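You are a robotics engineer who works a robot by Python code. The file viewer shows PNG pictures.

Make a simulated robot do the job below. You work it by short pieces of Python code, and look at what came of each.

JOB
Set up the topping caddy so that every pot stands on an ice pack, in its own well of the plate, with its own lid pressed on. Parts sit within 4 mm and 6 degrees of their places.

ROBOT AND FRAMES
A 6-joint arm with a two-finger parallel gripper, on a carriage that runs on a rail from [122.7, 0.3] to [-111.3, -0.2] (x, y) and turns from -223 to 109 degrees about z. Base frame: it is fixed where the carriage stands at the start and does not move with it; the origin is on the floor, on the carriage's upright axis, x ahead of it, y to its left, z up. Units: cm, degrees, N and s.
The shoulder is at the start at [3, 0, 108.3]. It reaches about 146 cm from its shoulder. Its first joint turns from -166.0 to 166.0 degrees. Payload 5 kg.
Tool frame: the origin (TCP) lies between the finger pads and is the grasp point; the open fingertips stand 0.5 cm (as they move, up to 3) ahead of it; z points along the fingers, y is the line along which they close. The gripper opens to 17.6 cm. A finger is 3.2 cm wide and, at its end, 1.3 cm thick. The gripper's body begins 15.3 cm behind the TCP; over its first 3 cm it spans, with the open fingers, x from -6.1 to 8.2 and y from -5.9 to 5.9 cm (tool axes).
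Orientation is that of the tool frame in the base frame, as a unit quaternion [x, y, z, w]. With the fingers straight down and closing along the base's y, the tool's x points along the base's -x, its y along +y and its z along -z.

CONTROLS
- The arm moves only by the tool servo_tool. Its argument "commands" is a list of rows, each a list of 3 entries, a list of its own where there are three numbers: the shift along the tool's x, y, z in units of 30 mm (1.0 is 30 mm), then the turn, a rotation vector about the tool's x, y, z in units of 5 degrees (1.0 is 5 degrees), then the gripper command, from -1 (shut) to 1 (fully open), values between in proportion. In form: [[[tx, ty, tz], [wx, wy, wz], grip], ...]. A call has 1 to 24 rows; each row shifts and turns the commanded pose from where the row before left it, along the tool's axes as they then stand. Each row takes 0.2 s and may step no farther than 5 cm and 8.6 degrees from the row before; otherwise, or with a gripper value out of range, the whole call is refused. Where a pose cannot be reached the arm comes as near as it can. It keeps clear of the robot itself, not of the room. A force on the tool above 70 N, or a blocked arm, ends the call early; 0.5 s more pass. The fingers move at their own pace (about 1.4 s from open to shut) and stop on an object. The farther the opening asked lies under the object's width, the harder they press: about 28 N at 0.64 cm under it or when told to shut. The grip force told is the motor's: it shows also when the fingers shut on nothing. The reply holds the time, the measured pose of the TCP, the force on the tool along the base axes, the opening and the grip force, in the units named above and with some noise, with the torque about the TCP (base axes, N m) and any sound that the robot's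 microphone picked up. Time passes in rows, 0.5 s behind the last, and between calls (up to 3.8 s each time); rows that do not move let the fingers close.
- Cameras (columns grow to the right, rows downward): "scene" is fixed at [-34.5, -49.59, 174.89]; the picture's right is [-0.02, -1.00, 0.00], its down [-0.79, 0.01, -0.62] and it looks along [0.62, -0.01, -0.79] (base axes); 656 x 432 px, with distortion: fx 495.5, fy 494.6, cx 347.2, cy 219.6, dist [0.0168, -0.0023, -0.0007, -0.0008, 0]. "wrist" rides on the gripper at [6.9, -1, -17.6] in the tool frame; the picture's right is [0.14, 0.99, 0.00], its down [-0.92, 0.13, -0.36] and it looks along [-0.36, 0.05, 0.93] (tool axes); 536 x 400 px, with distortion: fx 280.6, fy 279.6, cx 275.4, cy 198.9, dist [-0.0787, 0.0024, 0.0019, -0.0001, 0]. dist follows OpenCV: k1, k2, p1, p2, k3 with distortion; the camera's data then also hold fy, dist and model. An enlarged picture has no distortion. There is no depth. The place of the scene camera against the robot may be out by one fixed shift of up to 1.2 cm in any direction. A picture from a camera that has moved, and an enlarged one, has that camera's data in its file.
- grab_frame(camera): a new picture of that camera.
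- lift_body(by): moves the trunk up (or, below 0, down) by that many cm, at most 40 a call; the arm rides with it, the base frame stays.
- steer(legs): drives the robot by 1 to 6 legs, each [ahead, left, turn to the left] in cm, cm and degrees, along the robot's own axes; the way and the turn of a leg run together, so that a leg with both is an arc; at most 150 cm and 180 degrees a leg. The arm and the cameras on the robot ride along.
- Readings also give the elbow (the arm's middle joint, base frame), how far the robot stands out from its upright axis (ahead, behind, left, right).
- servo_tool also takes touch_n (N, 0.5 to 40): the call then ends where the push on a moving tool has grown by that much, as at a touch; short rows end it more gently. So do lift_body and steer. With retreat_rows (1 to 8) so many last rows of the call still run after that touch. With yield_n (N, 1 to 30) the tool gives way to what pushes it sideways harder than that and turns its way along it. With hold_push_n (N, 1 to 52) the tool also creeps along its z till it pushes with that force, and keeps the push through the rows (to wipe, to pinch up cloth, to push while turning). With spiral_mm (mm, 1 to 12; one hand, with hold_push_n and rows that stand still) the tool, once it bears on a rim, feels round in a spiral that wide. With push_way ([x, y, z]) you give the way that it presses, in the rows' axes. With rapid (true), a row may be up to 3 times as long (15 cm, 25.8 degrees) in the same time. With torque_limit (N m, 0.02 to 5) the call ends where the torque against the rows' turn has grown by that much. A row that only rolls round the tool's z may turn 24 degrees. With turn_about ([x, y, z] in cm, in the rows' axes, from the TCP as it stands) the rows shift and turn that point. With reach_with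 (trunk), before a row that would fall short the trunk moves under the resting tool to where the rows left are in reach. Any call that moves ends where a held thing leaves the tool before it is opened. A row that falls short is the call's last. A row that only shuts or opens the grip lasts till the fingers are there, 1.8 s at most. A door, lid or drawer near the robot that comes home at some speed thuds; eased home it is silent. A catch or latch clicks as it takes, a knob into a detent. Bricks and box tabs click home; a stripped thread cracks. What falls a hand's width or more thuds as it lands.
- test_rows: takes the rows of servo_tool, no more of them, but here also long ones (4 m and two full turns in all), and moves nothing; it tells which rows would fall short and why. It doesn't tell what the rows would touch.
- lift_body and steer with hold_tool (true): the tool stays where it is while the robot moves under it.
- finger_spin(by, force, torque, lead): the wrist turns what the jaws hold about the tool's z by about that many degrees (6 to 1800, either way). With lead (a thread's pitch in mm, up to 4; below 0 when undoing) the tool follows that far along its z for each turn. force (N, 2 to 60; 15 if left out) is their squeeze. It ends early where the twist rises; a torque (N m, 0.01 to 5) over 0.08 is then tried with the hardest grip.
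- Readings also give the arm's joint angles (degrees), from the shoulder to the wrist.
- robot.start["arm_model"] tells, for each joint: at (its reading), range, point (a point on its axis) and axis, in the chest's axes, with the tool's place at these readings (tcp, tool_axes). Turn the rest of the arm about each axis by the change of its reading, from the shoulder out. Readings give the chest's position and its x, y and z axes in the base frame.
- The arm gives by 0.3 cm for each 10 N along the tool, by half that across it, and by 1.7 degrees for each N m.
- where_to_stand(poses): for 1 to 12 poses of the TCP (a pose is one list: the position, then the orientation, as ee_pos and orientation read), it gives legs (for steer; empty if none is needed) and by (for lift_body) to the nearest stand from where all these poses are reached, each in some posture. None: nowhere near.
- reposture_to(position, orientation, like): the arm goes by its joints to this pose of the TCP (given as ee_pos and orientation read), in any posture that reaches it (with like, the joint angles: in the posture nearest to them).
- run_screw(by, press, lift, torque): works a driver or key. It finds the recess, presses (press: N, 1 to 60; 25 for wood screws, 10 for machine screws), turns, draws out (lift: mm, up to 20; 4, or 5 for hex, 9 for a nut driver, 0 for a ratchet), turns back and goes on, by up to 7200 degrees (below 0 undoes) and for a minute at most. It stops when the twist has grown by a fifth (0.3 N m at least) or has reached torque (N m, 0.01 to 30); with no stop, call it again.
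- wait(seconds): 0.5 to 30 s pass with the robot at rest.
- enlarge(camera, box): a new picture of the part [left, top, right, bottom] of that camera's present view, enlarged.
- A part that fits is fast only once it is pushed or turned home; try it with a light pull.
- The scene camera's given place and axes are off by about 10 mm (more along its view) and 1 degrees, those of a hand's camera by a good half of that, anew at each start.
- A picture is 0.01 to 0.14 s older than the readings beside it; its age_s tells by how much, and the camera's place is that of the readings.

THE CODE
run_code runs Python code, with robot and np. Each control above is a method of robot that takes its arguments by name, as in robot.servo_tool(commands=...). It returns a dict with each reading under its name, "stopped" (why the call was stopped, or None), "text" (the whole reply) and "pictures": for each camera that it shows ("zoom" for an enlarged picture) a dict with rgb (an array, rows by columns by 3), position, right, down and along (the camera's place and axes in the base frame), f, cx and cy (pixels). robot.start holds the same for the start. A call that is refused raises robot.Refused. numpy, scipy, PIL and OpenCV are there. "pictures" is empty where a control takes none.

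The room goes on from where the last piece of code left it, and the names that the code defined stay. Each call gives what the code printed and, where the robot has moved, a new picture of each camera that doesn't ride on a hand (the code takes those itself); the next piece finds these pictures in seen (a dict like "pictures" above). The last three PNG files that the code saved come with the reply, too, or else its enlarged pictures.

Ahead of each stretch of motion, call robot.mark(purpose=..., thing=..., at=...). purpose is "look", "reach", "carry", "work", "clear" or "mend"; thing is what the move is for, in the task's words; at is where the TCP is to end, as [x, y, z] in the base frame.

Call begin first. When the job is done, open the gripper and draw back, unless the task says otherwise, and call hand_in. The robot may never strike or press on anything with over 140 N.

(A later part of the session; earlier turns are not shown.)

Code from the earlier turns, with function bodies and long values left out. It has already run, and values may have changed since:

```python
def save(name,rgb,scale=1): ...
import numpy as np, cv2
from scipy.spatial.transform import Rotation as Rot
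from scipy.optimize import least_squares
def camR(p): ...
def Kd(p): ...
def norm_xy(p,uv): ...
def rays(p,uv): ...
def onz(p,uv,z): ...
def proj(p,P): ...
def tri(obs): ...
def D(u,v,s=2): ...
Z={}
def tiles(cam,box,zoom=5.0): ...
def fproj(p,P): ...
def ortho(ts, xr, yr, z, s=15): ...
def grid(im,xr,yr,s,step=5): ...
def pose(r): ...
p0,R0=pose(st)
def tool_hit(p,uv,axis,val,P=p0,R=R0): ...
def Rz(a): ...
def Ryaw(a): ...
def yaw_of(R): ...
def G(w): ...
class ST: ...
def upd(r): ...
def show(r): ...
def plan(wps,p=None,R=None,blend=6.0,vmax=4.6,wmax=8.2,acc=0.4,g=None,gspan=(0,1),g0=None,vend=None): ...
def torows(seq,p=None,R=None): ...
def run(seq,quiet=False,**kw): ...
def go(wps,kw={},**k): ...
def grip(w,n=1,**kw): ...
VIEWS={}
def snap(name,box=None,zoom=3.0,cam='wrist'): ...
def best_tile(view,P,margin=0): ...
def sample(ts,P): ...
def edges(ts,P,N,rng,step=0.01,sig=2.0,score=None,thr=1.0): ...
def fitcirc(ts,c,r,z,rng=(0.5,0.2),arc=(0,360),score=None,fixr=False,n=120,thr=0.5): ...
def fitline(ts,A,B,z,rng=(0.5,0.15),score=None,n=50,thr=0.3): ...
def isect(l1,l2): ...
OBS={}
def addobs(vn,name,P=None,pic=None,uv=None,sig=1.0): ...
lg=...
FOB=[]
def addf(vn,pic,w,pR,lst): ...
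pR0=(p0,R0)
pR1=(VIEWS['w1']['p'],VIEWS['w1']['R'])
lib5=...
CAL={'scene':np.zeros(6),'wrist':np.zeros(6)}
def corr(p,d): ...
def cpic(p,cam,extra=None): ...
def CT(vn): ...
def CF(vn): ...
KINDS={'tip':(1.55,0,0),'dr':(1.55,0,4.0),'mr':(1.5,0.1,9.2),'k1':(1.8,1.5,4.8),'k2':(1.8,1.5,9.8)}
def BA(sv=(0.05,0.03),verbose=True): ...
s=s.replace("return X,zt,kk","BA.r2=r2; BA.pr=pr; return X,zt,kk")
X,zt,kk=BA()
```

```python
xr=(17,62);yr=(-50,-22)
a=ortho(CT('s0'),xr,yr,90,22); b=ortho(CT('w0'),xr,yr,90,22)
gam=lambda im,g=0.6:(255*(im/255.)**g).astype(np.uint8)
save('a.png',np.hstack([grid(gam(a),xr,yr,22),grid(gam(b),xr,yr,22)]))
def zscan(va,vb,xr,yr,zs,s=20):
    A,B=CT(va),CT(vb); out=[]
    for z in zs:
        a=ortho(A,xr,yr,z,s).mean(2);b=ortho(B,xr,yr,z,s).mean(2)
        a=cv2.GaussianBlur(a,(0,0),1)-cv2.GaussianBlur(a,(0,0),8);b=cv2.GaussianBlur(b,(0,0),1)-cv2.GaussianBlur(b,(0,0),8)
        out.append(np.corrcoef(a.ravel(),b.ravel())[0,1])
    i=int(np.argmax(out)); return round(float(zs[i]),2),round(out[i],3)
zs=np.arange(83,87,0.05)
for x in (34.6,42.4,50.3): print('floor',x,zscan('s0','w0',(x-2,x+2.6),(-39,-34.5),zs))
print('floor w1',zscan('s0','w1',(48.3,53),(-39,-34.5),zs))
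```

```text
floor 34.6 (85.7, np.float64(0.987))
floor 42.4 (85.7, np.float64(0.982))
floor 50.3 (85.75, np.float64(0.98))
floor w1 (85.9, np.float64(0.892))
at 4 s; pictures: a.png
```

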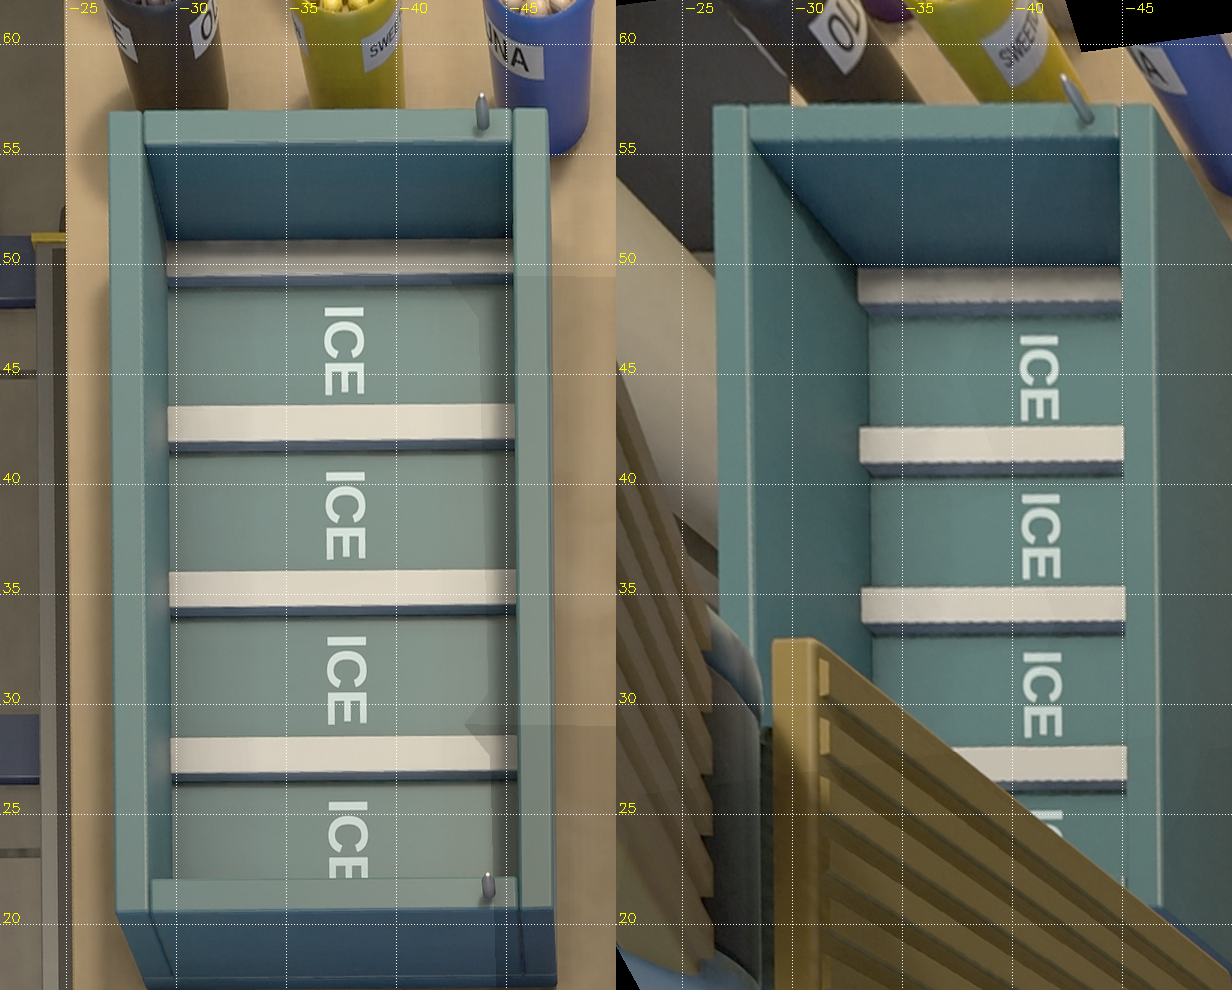

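```python
print('rim',zscan('s0','w0',(53.5,57),(-47.5,-43.8),np.arange(89.5,92,0.05)),zscan('s0','w0',(53.5,57),(-30,-26.7),np.arange(89.5,92,0.05)),zscan('s0','w1',(53.5,57),(-47.5,-43.8),np.arange(89.5,92,0.05)))
print('rib',zscan('s0','w0',(37.3,39.3),(-31,-28),np.arange(85.5,87.5,0.05)))
zr=90.6
a=ortho(CT('s0'),xr,yr,zr,22); b=ortho(CT('w0'),xr,yr,zr,22); c=ortho(CT('w1'),xr,yr,zr,22)
save('a.png',np.hstack([grid(gam(q),xr,yr,22) for q in (a,b,c)]))
xr2=(0,22);yr2=(-84,-58)
a=ortho(CT('s0'),xr2,yr2,86.5,22); b=ortho(CT('w0'),xr2,yr2,86.5,22); c=ortho(CT('w1'),xr2,yr2,86.5,22)
save('b.png',np.hstack([grid(q,xr2,yr2,22) for q in (a,b,c)]))
```

```text
rim (90.5, np.float64(0.403)) (90.5, np.float64(0.755)) (90.6, np.float64(0.423))
rib (86.3, np.float64(0.981))
at 4 s; pictures: a.png, b.png
```

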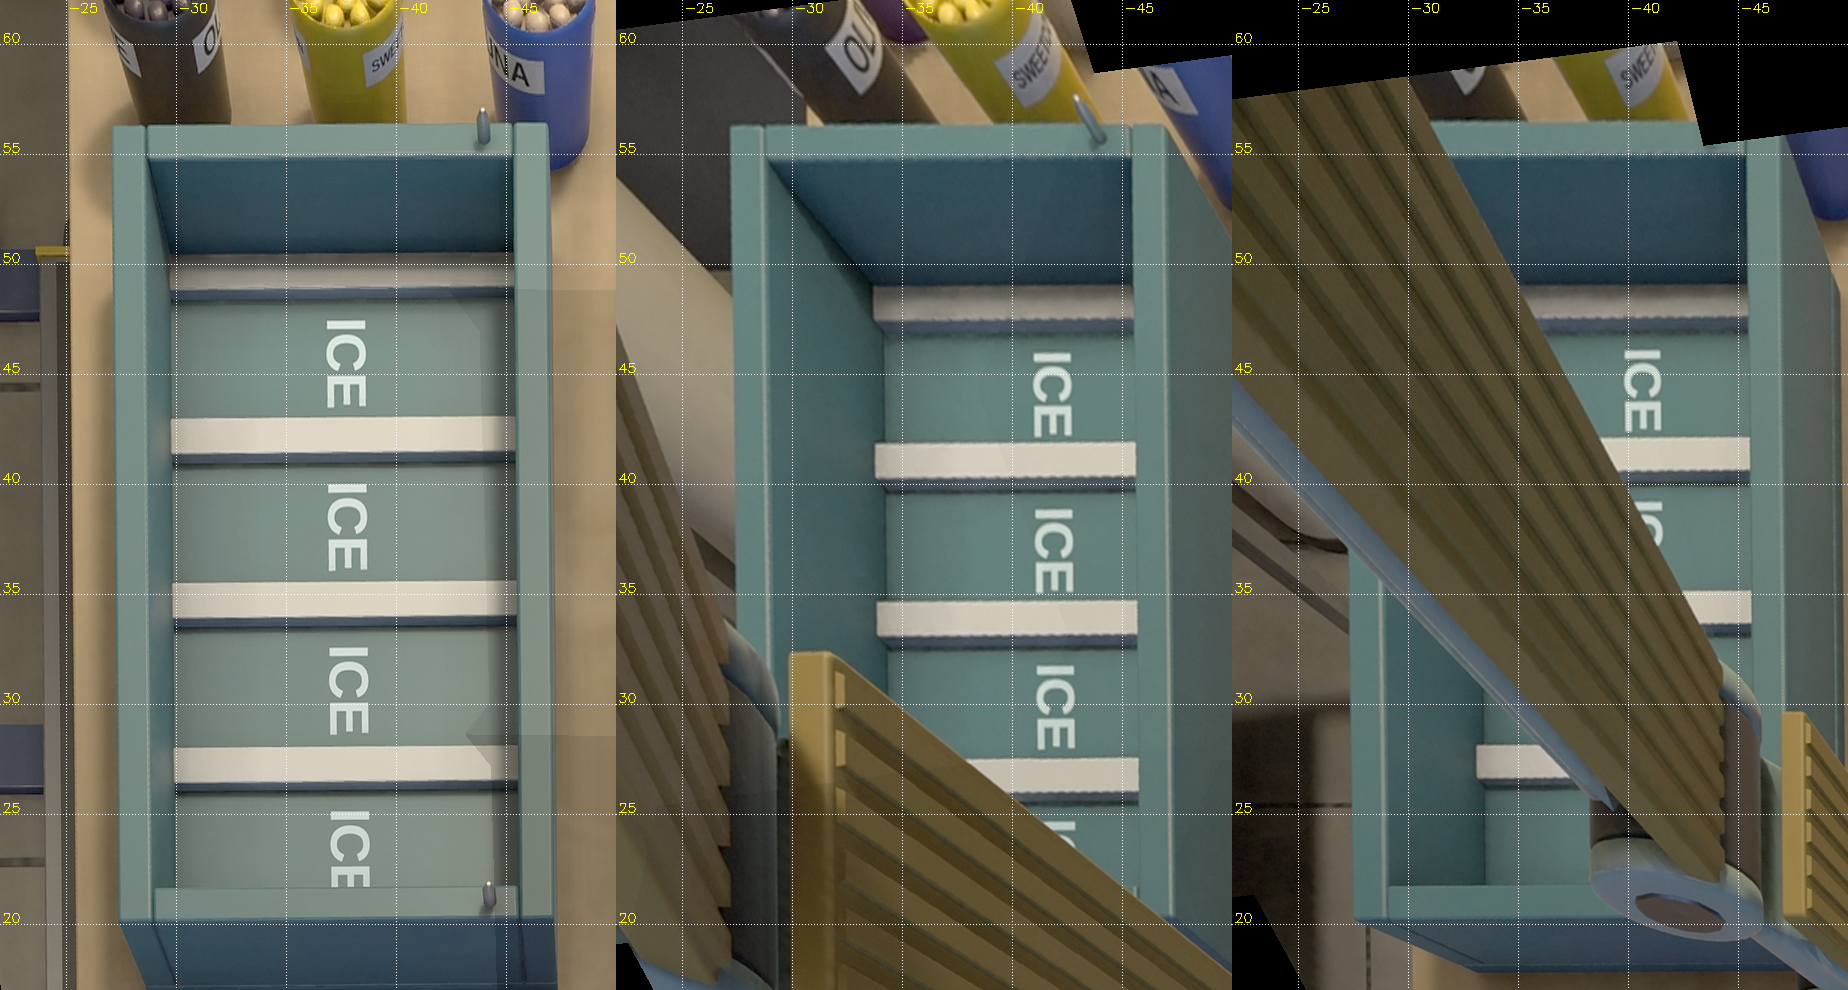

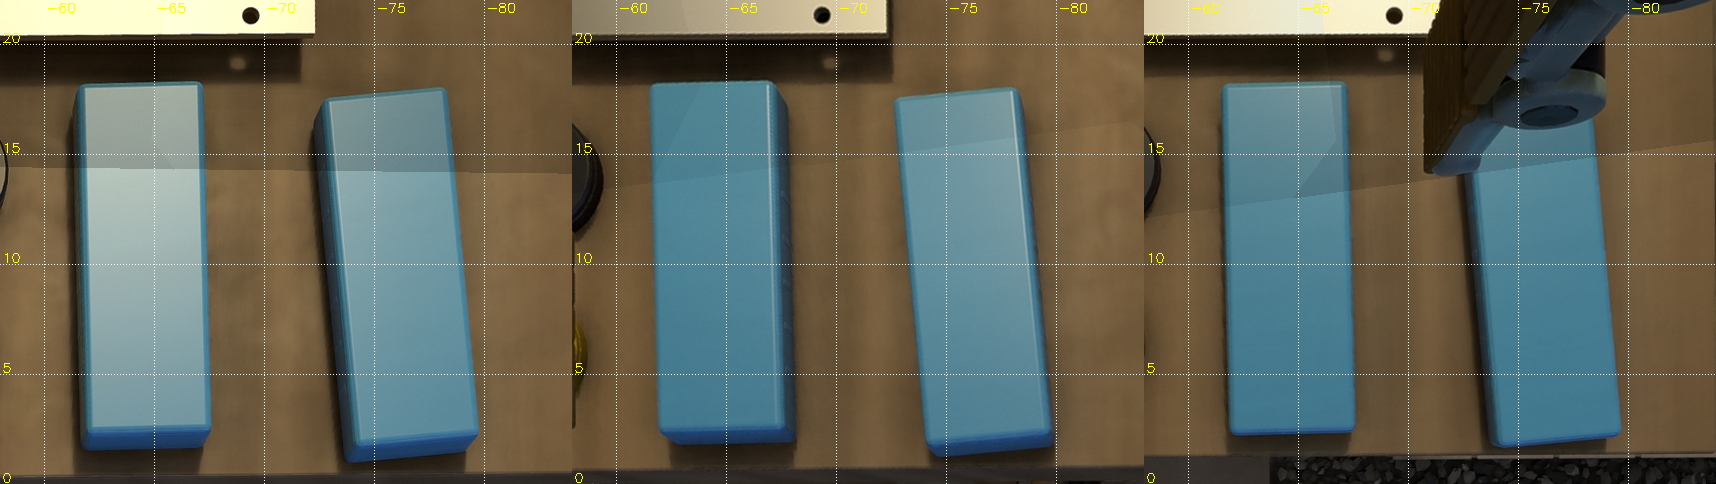

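```python
zs=np.arange(83,86,0.05)
print('table spot',zscan('s0','w1',(18.5,20),(-71,-67.6),zs),zscan('w0','w1',(18.5,20),(-71,-67.6),zs))
for z in (84.0,84.5,85):
    o=[]
    for vn in('s0','w0','w1'):
        A,B,e,fr=fitline(CT(vn),(2,-84.3),(14,-84.3),z,rng=(1.0,0.2)); o.append((vn,round((A[1]+B[1])/2,2),fr))
    print(z,o)
def rect_sides(c,a,L,W):
    u=np.array([np.cos(np.radians(a)),np.sin(np.radians(a))]);v=np.array([-u[1],u[0]]);c=np.array(c[:2])
    return {'far':(c+u*L/2+v*W*.35,c+u*L/2-v*W*.35),'near':(c-u*L/2-v*W*.35,c-u*L/2+v*W*.35),'left':(c+v*W/2-u*L*.42,c+v*W/2+u*L*.42),'right':(c-v*W/2+u*L*.42,c-v*W/2-u*L*.42)}
BLUE=(1,0,-1)
for z in (86.2,86.5,86.8):
  for nm,c,a in(('A',(10.3,-64.6),1.2),('B',(9.9,-76.2),5.4)):
    for vn in('s0','w0','w1'):
        o=[]
        for k,(A,B) in rect_sides(c,a,16,5.7).items():
            A,B,e,fr=fitline(CT(vn),A,B,z,rng=(0.7,0.15),score=BLUE); m=(A+B)/2
            o.append('%s %.2f (%.1f)'%(k,m[0] if k in('far','near') else m[1],fr))
            if k=='left': o.append('ang %.2f'%np.degrees(np.arctan2(*(B-A)[::-1])))
        print(z,nm,vn,o)
```

```text
table spot (84.5, np.float64(0.985)) (84.6, np.float64(0.964))
84.0 [('s0', np.float64(-85.25), 1.0), ('w0', np.float64(-84.97), 0.9), ('w1', np.float64(-85.26), 0.92)]
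84.5 [('s0', np.float64(-85.05), 1.0), ('w0', np.float64(-84.98), 0.92), ('w1', np.float64(-85.0), 0.94)]
85 [('s0', np.float64(-84.85), 0.96), ('w0', np.float64(-85.0), 0.94), ('w1', np.float64(-84.89), 0.4)]
86.2 A s0 ['far 18.45 (1.0)', 'near 1.74 (1.0)', 'left -61.69 (1.0)', 'ang 1.40', 'right -67.48 (1.0)']
86.2 A w0 ['far 18.49 (1.0)', 'near 1.94 (1.0)', 'left -61.56 (1.0)', 'ang 1.49', 'right -67.86 (1.0)']
86.2 A w1 ['far 18.39 (1.0)', 'near 2.28 (1.0)', 'left -61.64 (1.0)', 'ang 1.46', 'right -67.44 (1.0)']
86.2 B s0 ['far 17.98 (1.0)', 'near 1.40 (1.0)', 'left -72.94 (1.0)', 'ang 5.37', 'right -79.15 (1.0)']
86.2 B w0 ['far 18.02 (1.0)', 'near 1.55 (1.0)', 'left -73.25 (1.0)', 'ang 5.41', 'right -79.01 (0.8)']
86.2 B w1 ['far 17.76 (0.3)', 'near 1.89 (1.0)', 'left -73.33 (0.8)', 'ang 5.39', 'right -79.10 (1.0)']
86.5 A s0 ['far 18.27 (1.0)', 'near 1.62 (1.0)', 'left -61.65 (1.0)', 'ang 1.42', 'right -67.41 (1.0)']
86.5 A w0 ['far 18.30 (1.0)', 'near 1.85 (1.0)', 'left -61.70 (1.0)', 'ang 1.50', 'right -67.97 (1.0)']
86.5 A w1 ['far 18.27 (1.0)', 'near 2.29 (1.0)', 'left -61.67 (1.0)', 'ang 1.46', 'right -67.42 (1.0)']
86.5 B s0 ['far 17.81 (1.0)', 'near 1.28 (1.0)', 'left -72.85 (1.0)', 'ang 5.38', 'right -79.04 (1.0)']
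86.5 B w0 ['far 17.83 (1.0)', 'near 1.46 (1.0)', 'left -73.32 (1.0)', 'ang 5.41', 'right -79.05 (0.7)']
86.5 B w1 ['far 17.66 (0.4)', 'near 1.92 (1.0)', 'left -73.26 (0.8)', 'ang 5.34', 'right -78.98 (1.0)']
86.8 A s0 ['far 18.09 (1.0)', 'near 2.04 (1.0)', 'left -61.60 (1.0)', 'ang 1.40', 'right -67.35 (1.0)']
86.8 A w0 ['far 18.11 (1.0)', 'near 1.75 (1.0)', 'left -61.85 (1.0)', 'ang 1.48', 'right -68.08 (1.0)']
86.8 A w1 ['far 18.16 (1.0)', 'near 2.30 (1.0)', 'left -61.70 (1.0)', 'ang 1.45', 'right -67.41 (1.0)']
86.8 B s0 ['far 17.64 (1.0)', 'near 1.68 (1.0)', 'left -72.75 (1.0)', 'ang 5.38', 'right -78.92 (1.0)']
86.8 B w0 ['far 17.64 (1.0)', 'near 1.37 (1.0)', 'left -73.39 (1.0)', 'ang 5.40', 'right -79.08 (0.7)']
86.8 B w1 ['far 17.56 (0.5)', 'near 1.94 (1.0)', 'left -73.20 (0.8)', 'ang 5.33', 'right -78.87 (1.0)']
at 4 s; pictures: none, as the robot has not moved
```

```python
def sync(): ST.cp,ST.cR=ST.p.copy(),ST.R.copy()
ST.cp=ST.p.copy(); ST.cR=Ryaw(0.05)
robot.mark(purpose='reach',thing='first ice pack',at=[10.28,-64.55,88.5])
r=go([((10.28,-64.55,94),1.45),((10.28,-64.55,88.5),1.45)],g=G(7.6),gspan=(0,0.7),blend=4)
r=upd(robot.wait(seconds=0.5)); show(r)
v=snap('w2'); save('a.png',v['full']['rgb'],2)
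z=robot.enlarge(camera='scene',box=[370,265,480,360])['pictures']['zoom']; save('b.png',gam(z['rgb'],0.8),2)
```

```text
t 5.6 pos [ 10.07 -64.79  88.61] yaw 1.15 zax [0. 0.] w 7.6 gf 0.3 F [-1.3, 0.1, 0.2] M [0.03, 0.01, 0.01] stop None
    joints allow a turn about the tool's z of: [250.0, -80.0]
    rows 6 err [-0.21 -0.24  0.11] [ 0.   0.  -0.3]
t 6.1 pos [ 10.07 -64.78  88.63] yaw 1.15 zax [0. 0.] w 7.6 gf 0.1 F [0.5, 0.4, -0.8] M [-0.01, -0.01, 0.0] stop None
    mean force: [-0.05, -0.11, 0.31]
at 6 s; pictures: scene, a.png, b.png
```

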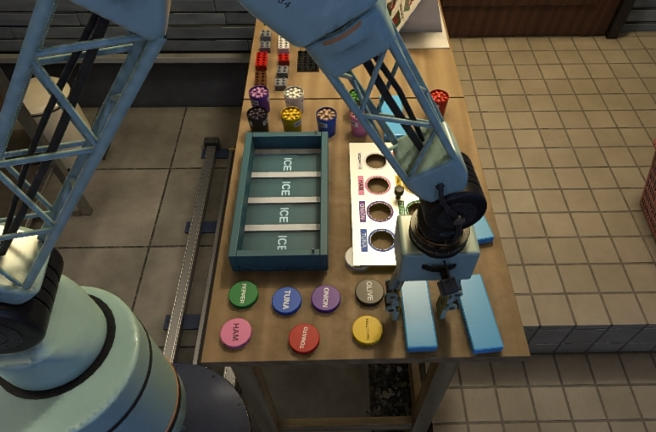

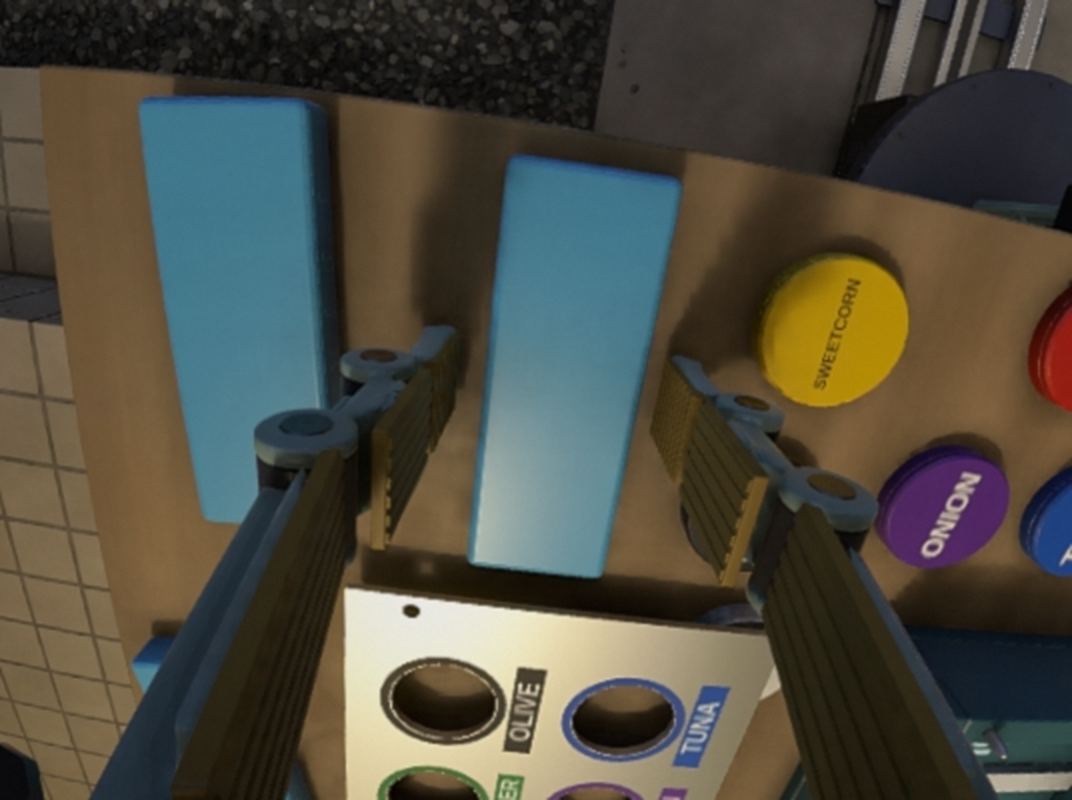

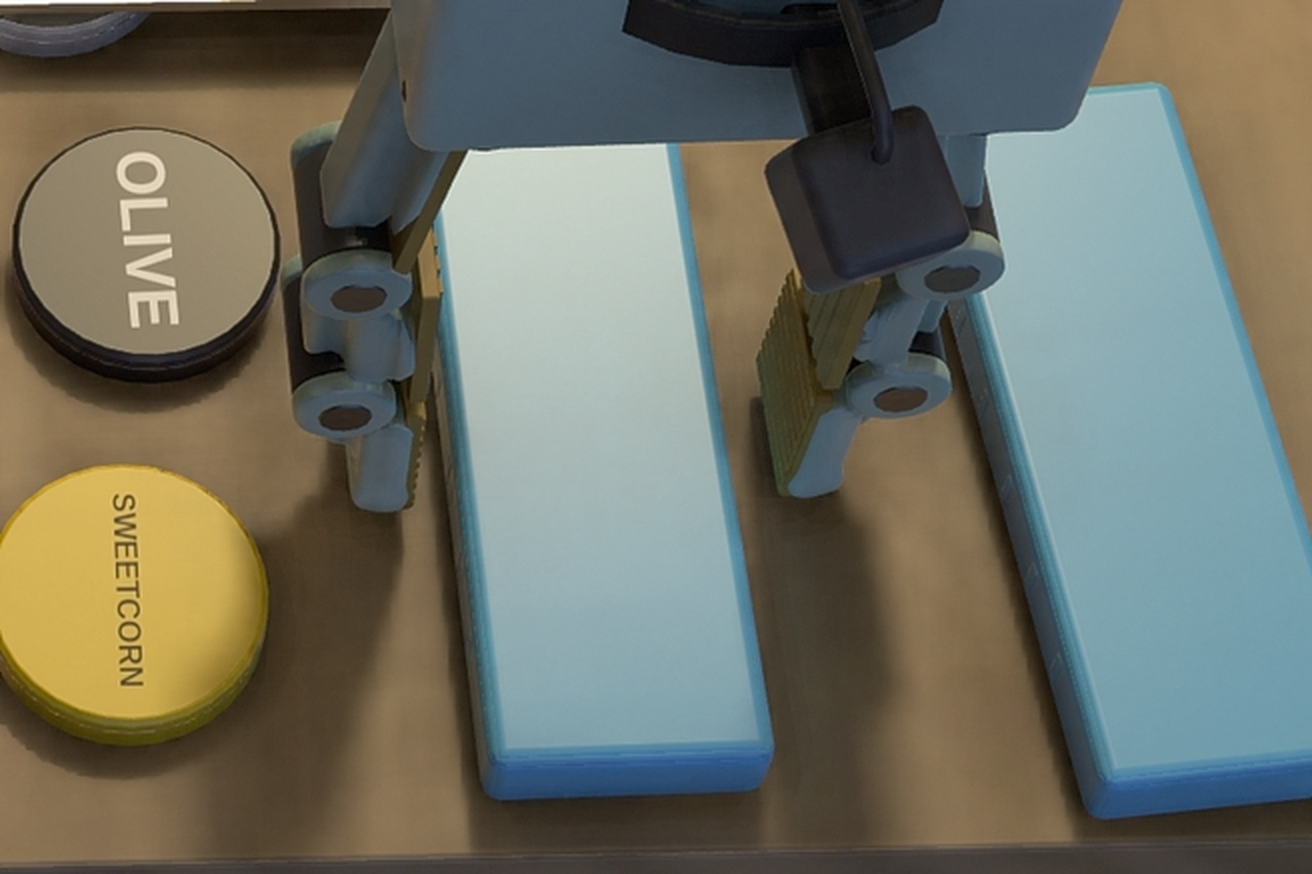

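```python
ST.cp=np.array([10.07,-64.74,88.59]); ST.cR=Ryaw(1.40)
v=snap('w2',[60,30,536,400],3.0)
def obs_circ(vn,name,r,sig=1.0,score=None,rng=(0.3,0.12),minfr=0.7,P=None,arc=(0,360)):
    P=X[name] if P is None else P
    c,rr,e,fr=fitcirc(CT(vn),P,r,P[2],rng=rng,score=score,arc=arc)
    print(vn,name,c-P[:2],round(rr,3),round(e,3),round(fr,2))
    if fr>=minfr:
        f=CF(vn); x=camR(f).T@(np.r_[c,P[2]]-f['position']); OBS[(vn,name)]=(x[:2]/x[2],sig)
for n in('tuna','olive'): obs_circ('w2','ring_'+n,3.06,score=(0.3,0.6,0.6))
obs_circ('w2','hole_n',0.39,score=(.6,.6,.6),rng=(0.25,0.1))
for n in('corn','onion'): obs_circ('w2','lid_'+n,2.92,sig=4,rng=(0.2,0.1))
Z['w2l']=robot.enlarge(camera='wrist',box=[150,150,250,290])['pictures']['zoom']
Z['w2r']=robot.enlarge(camera='wrist',box=[310,165,420,305])['pictures']['zoom']
Z['g2']=z
X,zt,kk=BA()
save('a.png',gam(Z['w2l']['rgb'],0.7),2);save('b.png',gam(Z['w2r']['rgb'],0.7),2)
```

```text
w2 ring_tuna [0.09 0.02] 3.082 0.007 1.0
w2 ring_olive [ 0.08 -0.05] 3.072 0.007 1.0
w2 hole_n [ 0.02 -0.06] 0.393 0.002 1.0
w2 lid_corn [-0.1   0.02] 2.936 0.009 0.86
w2 lid_onion [-0.04  0.09] 2.953 0.013 0.96
rms 0.36822201768085616 1.1852265008876197 max 1.2521989141949734 3.603684825238688 1.7297383798368176
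scene [-0.34  0.18 -0.33  0.26  1.06  1.34] +- [0.07 0.09 0.06 0.13 0.14 0.17]
wrist [-0.23  0.31  0.06 -0.35 -0.41  0.29] +- [0.08 0.07 0.04 0.02 0.06 0.16]
w0 [-0.05 -0.04  0.04 -0.01 -0.01 -0.02]
w1 [ 0.02  0.08 -0.05  0.02 -0.02 -0.04]
w2 [ 0.01  0.01 -0.    0.02  0.02  0.05]
{'tip': array([ 1.58, -0.01,  0.  ]), 'dr': array([1.56, 0.03, 3.89]), 'mr': array([1.56, 0.01, 8.91]), 'k1': array([1.76, 1.65, 4.36]), 'k2': array([1.82, 1.61, 9.43])}
{8.4: (array([3.01, 0.09, 0.36]), array([0.15, 0.05, 0.15])), 17.58: (array([ 0.45, -0.05,  0.28]), array([0.15, 0.06, 0.15]))}
hole_f [ 55.71 -69.13  86.72] [0.13 0.06 0.2 ]
hole_n [ 21.19 -69.37  86.66] [0.06 0.03 0.18]
lid_corn [  6.5  -54.81  85.74] [0.05 0.04 0.18]
lid_ham [  6.24 -29.89  85.75] [0.06 0.08 0.18]
lid_onion [ 13.34 -46.79  85.75] [0.06 0.05 0.18]
lid_pepper [ 14.47 -30.33  85.75] [0.07 0.08 0.18]
lid_tomato [  4.94 -42.82  85.74] [0.06 0.06 0.18]
lid_tuna [ 12.99 -39.04  85.74] [0.06 0.06 0.18]
ring_corn [ 42.37 -67.42  86.69] [0.1  0.05 0.19]
ring_ham [ 42.32 -58.6   86.68] [0.11 0.05 0.19]
ring_olive [ 26.69 -67.53  86.7 ] [0.07 0.04 0.18]
ring_onion [ 34.49 -58.66  86.67] [0.08 0.04 0.18]
ring_pepper [ 34.52 -67.48  86.7 ] [0.08 0.04 0.18]
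ring_tomato [ 50.19 -67.37  86.72] [0.12 0.05 0.19]
ring_tuna [ 26.65 -58.71  86.68] [0.07 0.04 0.18]
at 6 s; pictures: a.png, b.png
```

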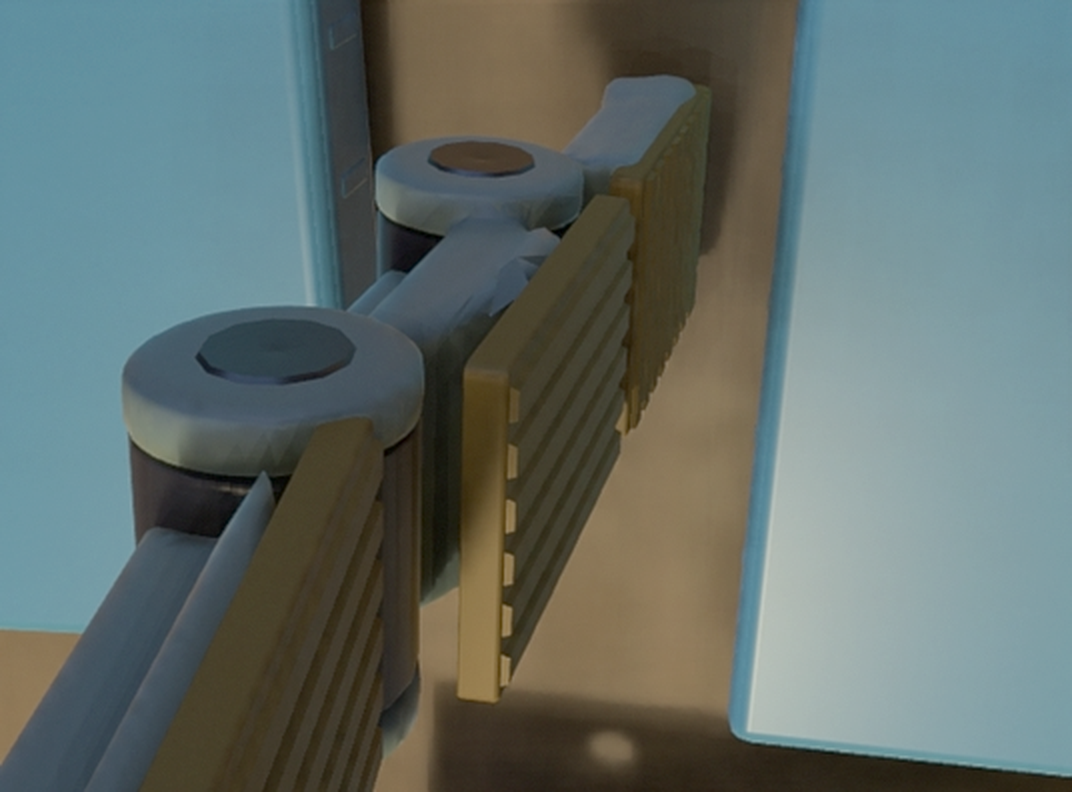

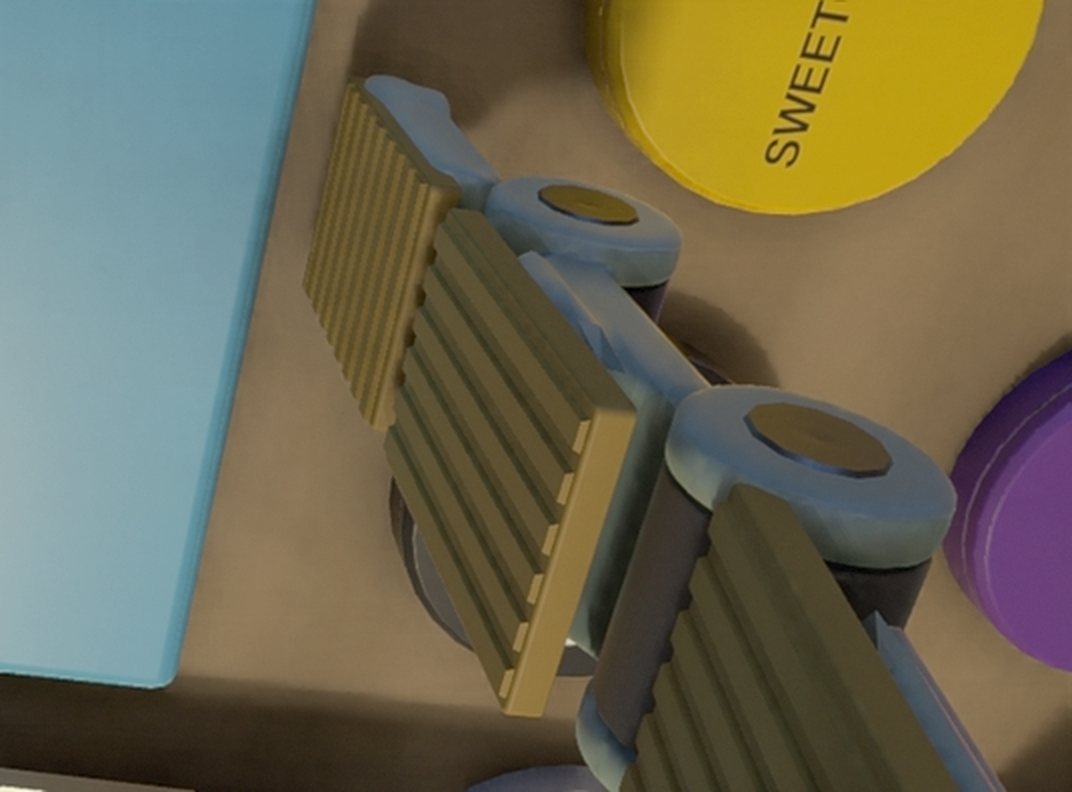

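```python
def fitpack(ts,c,a,z,L=16.0,W=5.75,rng=(0.6,0.15),sides=None,verbose=True):
    out={}
    for k,(A,B) in rect_sides(c,a,L,W).items():
        if sides and k not in sides: continue
        A,B,e,fr=fitline(ts,A,B,z,rng=rng,score=BLUE); m=(A+B)/2
        u=np.array([np.cos(np.radians(a)),np.sin(np.radians(a))]);vv=np.array([-u[1],u[0]])
        d=B-A; ang=(np.degrees(np.arctan2(d[1],d[0]))-a+45)%90-45
        out[k]=(round(float((m-c[:2])@(u if k in('far','near') else vv)),2),round(float(ang),2),round(fr,2))
    if verbose: print(out)
    return out
fitpack(CT('w2'),np.array([10.2,-64.55]),1.45,86.65); fitpack(CT('w1'),np.array([10.2,-64.55]),1.45,86.65)
zs=np.arange(85,87,0.03); zf=zscan('s0','w0',(40.4,45),(-39,-34.5),zs); print('floor',zf)
print('rib',zscan('s0','w0',(37.3,39.3),(-31,-28),np.arange(85.5,87.5,0.03)),'rim',zscan('s0','w0',(53.5,57),(-30,-26.7),np.arange(89.5,92,0.03)))
for vn in('s0','w0','w1'):
    ts=CT(vn)
    for k in range(5):
        xc=22.6+7.85*k
        o=[]
        for sgn in(-1,1):
            A,B,e,fr=fitline(ts,(xc+sgn*0.82,-33),(xc+sgn*0.82,-41),86.42,rng=(0.4,0.12),score=np.array([-.6,-.6,-.3])*sgn)
            o.append((round((A[0]+B[0])/2,2),round(np.degrees(np.arctan2(B[0]-A[0],A[1]-B[1])),2),fr))
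        print(vn,k,o)
for vn,xa,xb in(('s0',24,53),('w0',36,53),('w1',22.5,35),('w1',36,53)):
    ts=CT(vn)
    for y in(-27.35,-28.85,-45.5,-47.0):
        A,B,e,fr=fitline(ts,(xa,y),(xb,y),90.62,rng=(0.3,0.1)); print(vn,A,B,fr,round(np.degrees(np.arctan2(*(B-A)[::-1])),2))
```

```text
{'far': (7.97, -0.04, 1.0), 'near': (-7.97, -0.03, 1.0), 'left': (2.81, 0.05, 1.0), 'right': (-2.9, -0.02, 1.0)}
{'far': (7.98, -0.08, 1.0), 'near': (-7.96, -0.07, 1.0), 'left': (2.85, 0.01, 1.0), 'right': (-2.88, -0.07, 1.0)}
floor (85.87, np.float64(0.971))
rib (86.43, np.float64(0.953)) rim (90.64, np.float64(0.72))
s0 0 [(np.float64(21.61), np.float64(-0.34), 0.16), (np.float64(23.3), np.float64(-1.09), 0.18)]
s0 1 [(np.float64(29.56), np.float64(0.61), 1.0), (np.float64(31.22), np.float64(0.37), 1.0)]
s0 2 [(np.float64(37.42), np.float64(0.44), 1.0), (np.float64(39.07), np.float64(0.3), 1.0)]
s0 3 [(np.float64(45.26), np.float64(0.76), 1.0), (np.float64(46.91), np.float64(0.33), 1.0)]
s0 4 [(np.float64(53.08), np.float64(0.5), 1.0), (np.float64(54.72), np.float64(0.63), 1.0)]
w0 0 [(np.float64(21.74), np.float64(-0.86), 0.12), (np.float64(23.38), np.float64(-0.02), 0.1)]
w0 1 [(np.float64(29.62), np.float64(0.38), 0.72), (np.float64(31.27), np.float64(0.58), 0.84)]
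w0 2 [(np.float64(37.43), np.float64(0.47), 0.84), (np.float64(39.1), np.float64(0.3), 0.94)]
w0 3 [(np.float64(45.28), np.float64(0.55), 0.86), (np.float64(46.95), np.float64(0.27), 0.92)]
w0 4 [(np.float64(53.1), np.float64(0.74), 0.76), (np.float64(54.76), np.float64(0.32), 0.82)]
w1 0 [(np.float64(21.72), np.float64(-3.51), 0.16), (np.float64(23.44), np.float64(-1.87), 0.16)]
w1 1 [(np.float64(29.79), np.float64(2.95), 0.16), (np.float64(31.33), np.float64(4.13), 0.12)]
w1 2 [(np.float64(37.62), np.float64(-1.72), 0.22), (np.float64(39.19), np.float64(-0.63), 0.26)]
w1 3 [(np.float64(45.33), np.float64(0.31), 0.58), (np.float64(47.01), np.float64(0.47), 0.7)]
w1 4 [(np.float64(53.2), np.float64(0.63), 0.76), (np.float64(54.85), np.float64(0.33), 0.88)]
s0 [ 24.   -27.51] [ 53.   -27.25] 0.88 0.52
s0 [ 24.   -28.89] [ 53.   -28.65] 0.88 0.47
s0 [ 24.  -45.8] [ 53.   -45.38] 0.7 0.84
s0 [ 24.   -47.07] [ 53.   -46.83] 0.96 0.47
w0 [ 36.  -27.4] [ 53.   -27.19] 0.94 0.72
w0 [ 36.   -28.89] [ 53.   -28.67] 1.0 0.72
w0 [ 36.  -45.6] [ 53.   -45.45] 0.76 0.52
w0 [ 36.  -47.1] [ 53.   -46.91] 1.0 0.64
w1 [ 22.5  -27.48] [ 35.   -27.32] 1.0 0.75
w1 [ 22.5  -28.97] [ 35.   -28.82] 1.0 0.7
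w1 [ 22.5 -45.8] [ 35.   -45.59] 0.48 0.98
w1 [ 22.5  -46.97] [ 35.   -47.09] 0.68 -0.59
w1 [ 36.   -27.29] [ 53.  -27.5] 0.34 -0.71
w1 [ 36.   -28.85] [ 53.   -28.99] 0.26 -0.48
w1 [ 36.   -45.67] [ 53.  -45.4] 0.66 0.92
w1 [ 36.   -47.07] [ 53.   -46.88] 1.0 0.62
at 6 s; pictures: none, as the robot has not moved
```

```python
CA=0.5; CC=np.array([38.26,-37.19])
def cad(u,v=0): return CC+Rz(CA)[:2,:2]@np.array([u,v])
BAY=[cad((k-1.5)*7.85) for k in range(4)]; print(BAY)
r=run([(np.array([10.2,-64.56,88.6]),Ryaw(1.5),G(6.4)),(np.array([10.2,-64.56,88.6]),Ryaw(1.5),G(4.9))])
if r['grip_force']<15: r=upd(robot.wait(seconds=0.5)); show(r)
assert 5.2<r['grip_width']<6 and r['grip_force']>15
gp=ST.p.copy()
robot.mark(purpose='carry',thing='first ice pack',at=[*BAY[1],89.8])
r=go([((10.2,-64.56,94),1.5),((14,-60,99),15),((BAY[1][0]-1,BAY[1][1]-1,99),88),((*BAY[1],95.5),90.5)],blend=[3,5,3])
r=upd(robot.wait(seconds=0.5)); show(r)
v=snap('w3',[0,0,536,400],2.5); save('a.png',v['full']['rgb'],2)
z=robot.enlarge(camera='scene',box=[220,130,350,250])['pictures']['zoom']; Z['g3']=z; save('b.png',gam(z['rgb'],0.8),2)
```

```text
[array([ 26.49, -37.29]), array([ 34.34, -37.22]), array([ 42.18, -37.16]), array([ 50.03, -37.09])]
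t 7.0 pos [ 10.19 -64.51  88.54] yaw 1.49 zax [-0.    0.11] w 5.78 gf 24.7 F [-0.8, 0.3, -0.1] M [-0.02, 0.11, 0.0] stop None
    joints allow a turn about the tool's z of: [250.0, -80.0]
    rows 2 err [-0.01  0.05 -0.06] [ 0.11  0.   -0.01]
t 10.5 pos [ 34.31 -37.21  95.45] yaw 90.40 zax [-0.08  0.24] w 5.78 gf 24.1 F [-0.7, 0.0, -0.6] M [0.01, 0.0, -0.02] stop None
    joints allow a turn about the tool's z of: [310.0, -30.0]
    rows 15 err [-0.03  0.01 -0.05] [ 0.24  0.08 -0.1 ]
t 11.0 pos [ 34.31 -37.23  95.46] yaw 90.40 zax [-0.    0.16] w 5.78 gf 25.0 F [1.1, -0.3, -2.9] M [0.01, 0.01, 0.0] stop None
    mean force: [-0.18, 0.26, -1.85]
at 11 s; pictures: scene, a.png, b.png
```

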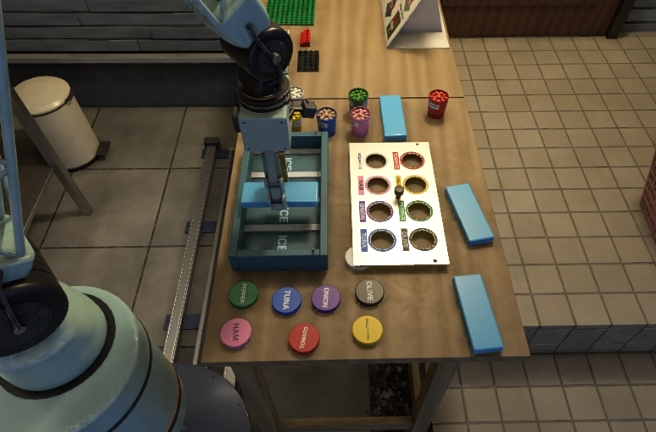

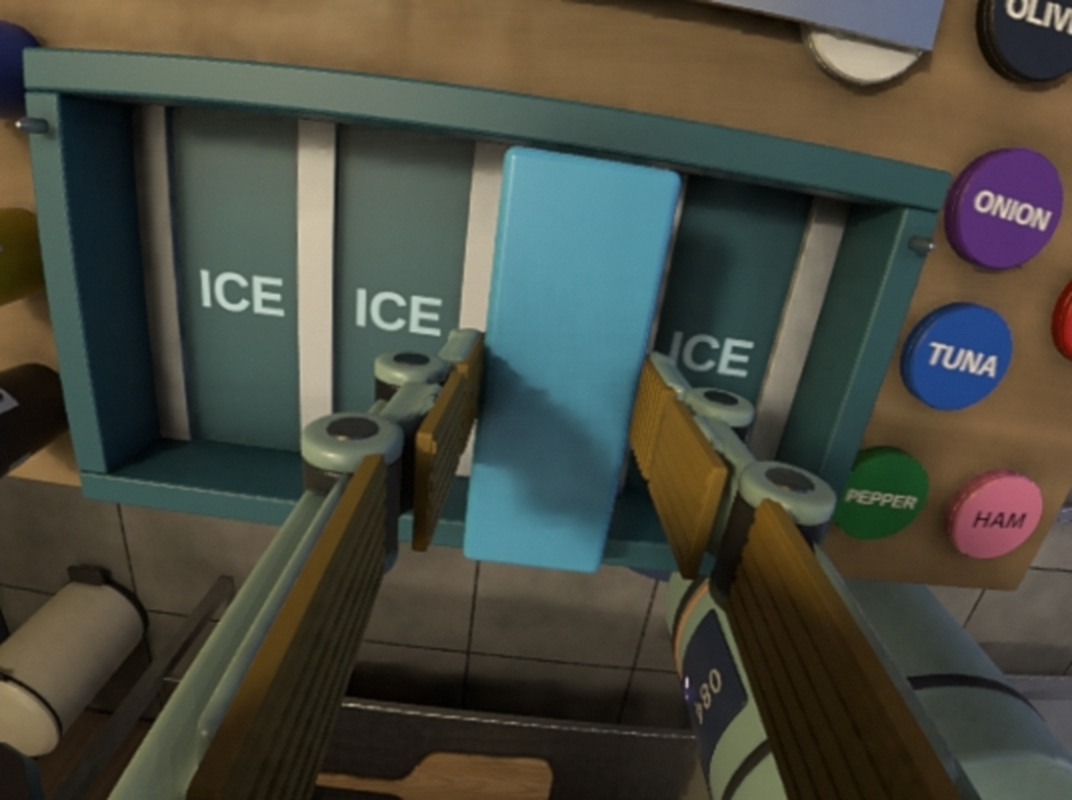

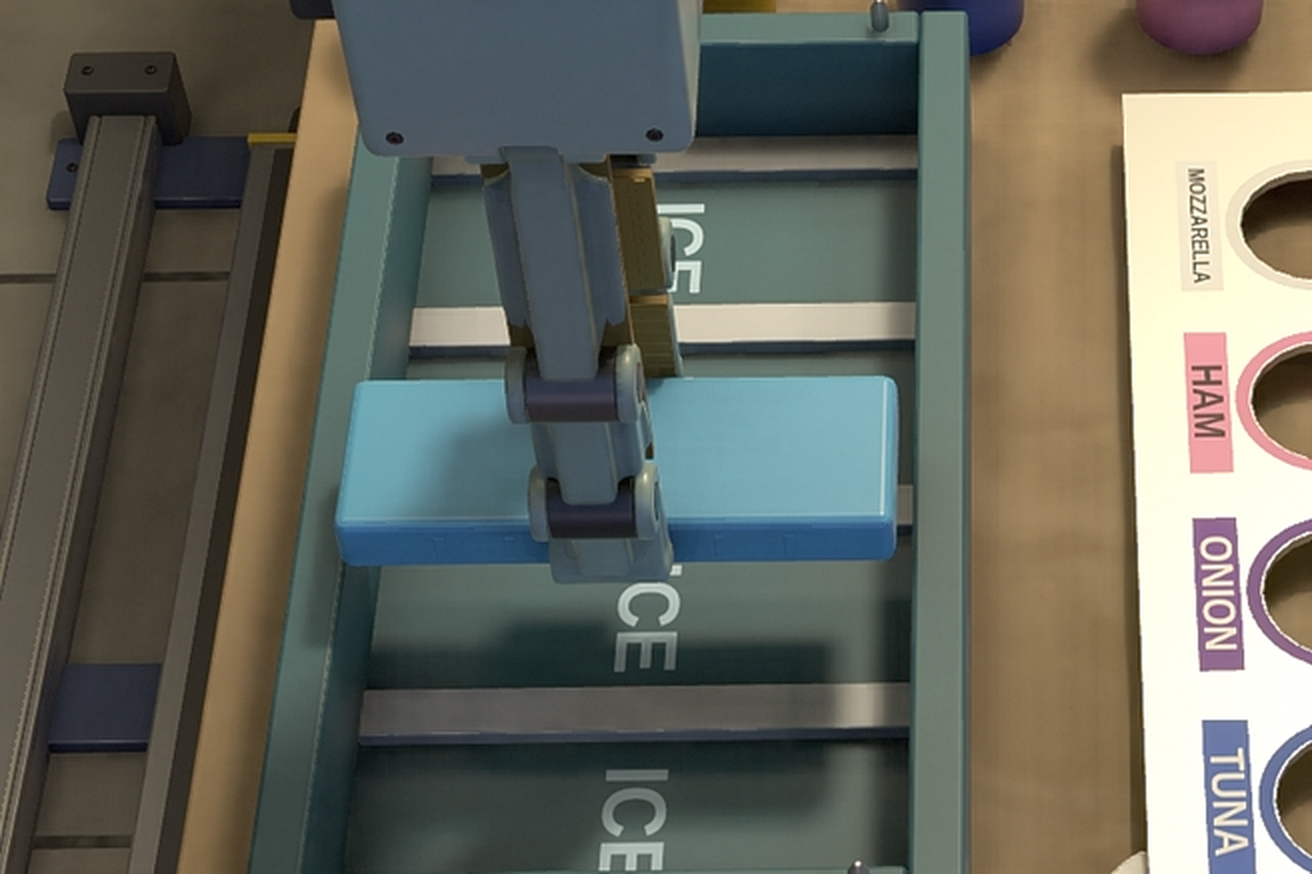

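```python
def patch_shift(ta,tb,P,hx,hy,m=0.6,s=30):
    f=lambda im:(lambda g:cv2.GaussianBlur(g,(0,0),1.5)-cv2.GaussianBlur(g,(0,0),10))(im.astype(np.float32).mean(2))
    A=f(ortho(ta,(P[0]-hx-m,P[0]+hx+m),(P[1]-hy-m,P[1]+hy+m),P[2],s)); B=f(ortho(tb,(P[0]-hx-m,P[0]+hx+m),(P[1]-hy-m,P[1]+hy+m),P[2],s))
    k=int(m*s); C=cv2.matchTemplate(B,A[k:-k,k:-k],cv2.TM_CCOEFF_NORMED); i,j=np.unravel_index(C.argmax(),C.shape)
    sub=lambda a,b,c:(a-c)/(2*(a-2*b+c))
    if 0<i<C.shape[0]-1 and 0<j<C.shape[1]-1: di,dj=sub(*C[i-1:i+2,j]),sub(*C[i,j-1:j+2])
    else: return np.zeros(2),0
    return -np.array([i+di-k,j+dj-k])/s,float(C.max())
def setobs(vn,name,P,sig=1.0):
    f=CF(vn); x=camR(f).T@(np.array(P)-f['position']); OBS[(vn,name)]=(x[:2]/x[2],sig)
REF={}
def obs_patch(name,vns,P=None,h=None,ref='s0',sig=1.5,mn=0.85):
    if P is not None:
        setobs(ref,name,P,sig); REF[name]=(ref,h); z=P[2]
    else: ref,h=REF[name]; z=X[name][2]
    f=CF(ref); d=camR(f)@np.r_[OBS[(ref,name)][0],1]; P=f['position']+d*(z-f['position'][2])/d[2]
    for vn in vns:
        d,c=patch_shift(CT(ref),CT(vn),P,*h); print(name,vn,d,round(c,2))
        if c>mn: setobs(vn,name,P+np.r_[d,0],sig)
obs_patch('ice4',['w0','w3'],np.array([50.0,-37.1,85.87]),(2.3,1.2))
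obs_patch('ice3',['w0','w3'],np.array([42.2,-37.15,85.87]),(2.2,1.2))
obs_patch('ice2',['w0'],np.array([34.3,-37.2,85.87]),(2.3,1.2))
for n,vs in(('tuna',['w1','w3']),('onion',['w1','w2','w3']),('ham',['w0','w1','w3']),('pepper',['w1','w3']),('corn',['w1','w2']),('tomato',['w1'])):
    obs_patch('lid_t'+n,vs,X['lid_'+n].copy(),(2.1,0.9))
for k in [k for k in OBS if k[1].startswith('lid_') and not k[1] in REF]: del OBS[k]
X,zt,kk=BA()
```

```text
ice4 w0 [0.04 0.  ] 0.99
ice4 w3 [-0.17 -0.23] 0.99
ice3 w0 [ 0.03 -0.02] 0.98
ice3 w3 [-0.12 -0.21] 0.99
ice2 w0 [ 0.02 -0.03] 0.99
lid_ttuna w1 [-0.    0.11] 0.99
lid_ttuna w3 [-0.28 -0.14] 0.99
lid_tonion w1 [-0.01  0.08] 0.97
lid_tonion w2 [0.03 0.17] 0.98
lid_tonion w3 [-0.26 -0.16] 0.98
lid_tham w0 [0.09 0.1 ] 0.99
lid_tham w1 [-0.    0.14] 1.0
lid_tham w3 [-0.32 -0.07] 0.98
lid_tpepper w1 [0.01 0.15] 0.98
lid_tpepper w3 [-0.28 -0.09] 0.97
lid_tcorn w1 [-0.02  0.06] 0.99
lid_tcorn w2 [-0.02  0.1 ] 0.98
lid_ttomato w1 [-0.02  0.09] 0.98
rms 0.2463322224723512 1.299808294382075 max 0.7183369599143379 3.5394191305117007 1.291227366531447
scene [-0.39  0.27 -0.23  0.21  0.98  1.59] +- [0.05 0.06 0.04 0.1  0.12 0.14]
wrist [-0.16  0.25  0.08 -0.33 -0.39  0.28] +- [0.06 0.06 0.03 0.02 0.06 0.15]
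w0 [-0.04 -0.    0.06 -0.01 -0.   -0.03]
w1 [ 0.03  0.05 -0.03  0.01 -0.03 -0.03]
w2 [ 0.01 -0.02  0.02 -0.    0.01  0.04]
w3 [-0.01 -0.03 -0.02 -0.    0.04  0.01]
{'tip': array([ 1.58, -0.01,  0.  ]), 'dr': array([1.56, 0.02, 3.9 ]), 'mr': array([ 1.55, -0.01,  8.92]), 'k1': array([1.74, 1.67, 4.33]), 'k2': array([1.79, 1.63, 9.39])}
{8.4: (array([3.01, 0.09, 0.38]), array([0.15, 0.05, 0.15])), 17.58: (array([ 0.45, -0.05,  0.29]), array([0.15, 0.05, 0.15]))}
hole_f [ 55.47 -69.23  86.82] [0.09 0.05 0.18]
hole_n [ 21.12 -69.41  86.72] [0.04 0.03 0.16]
ice2 [ 34.24 -37.37  85.93] [0.06 0.05 0.17]
ice3 [ 42.09 -37.34  85.96] [0.05 0.05 0.17]
ice4 [ 49.8  -37.33  86.01] [0.07 0.05 0.18]
lid_tcorn [  6.44 -54.85  85.94] [0.03 0.02 0.16]
lid_tham [  6.24 -30.05  85.96] [0.03 0.04 0.16]
lid_tonion [ 13.27 -46.88  85.95] [0.03 0.03 0.16]
lid_tpepper [ 14.42 -30.5   85.97] [0.03 0.04 0.16]
lid_ttomato [  4.91 -42.91  85.95] [0.03 0.03 0.16]
lid_ttuna [ 12.93 -39.17  85.96] [0.03 0.03 0.16]
ring_corn [ 42.21 -67.51  86.77] [0.06 0.04 0.17]
ring_ham [ 42.18 -58.71  86.76] [0.07 0.04 0.17]
ring_olive [ 26.6  -67.58  86.76] [0.04 0.03 0.16]
ring_onion [ 34.37 -58.75  86.74] [0.05 0.03 0.17]
ring_pepper [ 34.4  -67.55  86.77] [0.05 0.03 0.17]
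ring_tomato [ 49.98 -67.47  86.81] [0.07 0.04 0.17]
ring_tuna [ 26.58 -58.79  86.73] [0.04 0.03 0.16]
at 11 s; pictures: none, as the robot has not moved
```

```python
s=open('lib5.py').read().replace("(0.03 if pre=='lid_' else 0.1)","(0.02 if pre=='lid_' else 0.03)").replace("for pre in('lid_','ring_')","for pre in('lid_','ring_','ice')")
open('lib5.py','w').write(s); c_=dict(CAL); exec(s); CAL.update(c_)
X,zt,kk=BA(verbose=False); print(CAL,X['ice3'],X['ring_ham'],X['lid_ttuna'])
print('rib',zscan('s0','w0',(37.3,39.3),(-31,-28),np.arange(85.5,87.5,0.03)),'rim',zscan('s0','w0',(53.5,57),(-30,-26.7),np.arange(89.5,92,0.03)),'table',zscan('s0','w2',(18.4,19.8),(-71,-67.6),np.arange(84,86,0.03)))
ZF=X['ice3'][2]; ZR=ZF+4.75
for vn in('s0','w3'):
    ts=CT(vn)
    for k in (0,1,3,4):
        xc=22.45+7.82*k; o=[]
        for sgn in(-1,1):
            A,B,e,fr=fitline(ts,(xc+sgn*0.82,-33),(xc+sgn*0.82,-42),ZF+0.58,rng=(0.4,0.12),score=np.array([-.6,-.6,-.3])*sgn)
            o.append((float(round((A[0]+B[0])/2,2)),float(round(np.degrees(np.arctan2(B[0]-A[0],A[1]-B[1])),2)),fr))
        print(vn,k,o)
xr=(18,58);yr=(-49,-25)
save('a.png',np.hstack([grid(gam(ortho(CT(vn),xr,yr,ZR,26)),xr,yr,26) for vn in('s0','w3')]))
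zb=95.46-(88.54-86.75); print(zb)
fitpack(CT('w3'),ST.p[:2],90.4,zb)
```

```text
{'scene': array([-0.41,  0.25, -0.23,  0.24,  0.95,  1.6 ]), 'wrist': array([-0.13,  0.25,  0.09, -0.33, -0.38,  0.28])} [ 42.1  -37.34  85.93] [ 42.18 -58.71  86.73] [ 12.92 -39.17  85.95]
rib (86.49, np.float64(0.977)) rim (90.67, np.float64(0.765)) table (85.32, np.float64(0.972))
s0 0 [(21.75, 0.65, 0.12), (23.09, 1.93, 0.3)]
s0 1 [(29.5, 0.63, 1.0), (31.14, 0.21, 1.0)]
s0 3 [(45.11, 0.58, 1.0), (46.76, 0.17, 1.0)]
s0 4 [(52.9, 0.66, 0.9), (54.53, 0.42, 1.0)]
w3 0 [(21.88, 0.4, 1.0), (23.5, 0.49, 1.0)]
w3 1 [(29.5, 1.76, 0.7), (31.18, -0.44, 0.1)]
w3 3 [(45.13, 0.3, 1.0), (46.78, 0.25, 1.0)]
w3 4 [(52.89, 0.36, 0.98), (54.5, 0.24, 1.0)]
93.66999999999999
{'far': (7.87, -0.27, 1.0), 'near': (-8.03, -0.23, 1.0), 'left': (2.85, -0.28, 1.0), 'right': (-2.86, -0.38, 0.86)}
at 11 s; pictures: a.png
```

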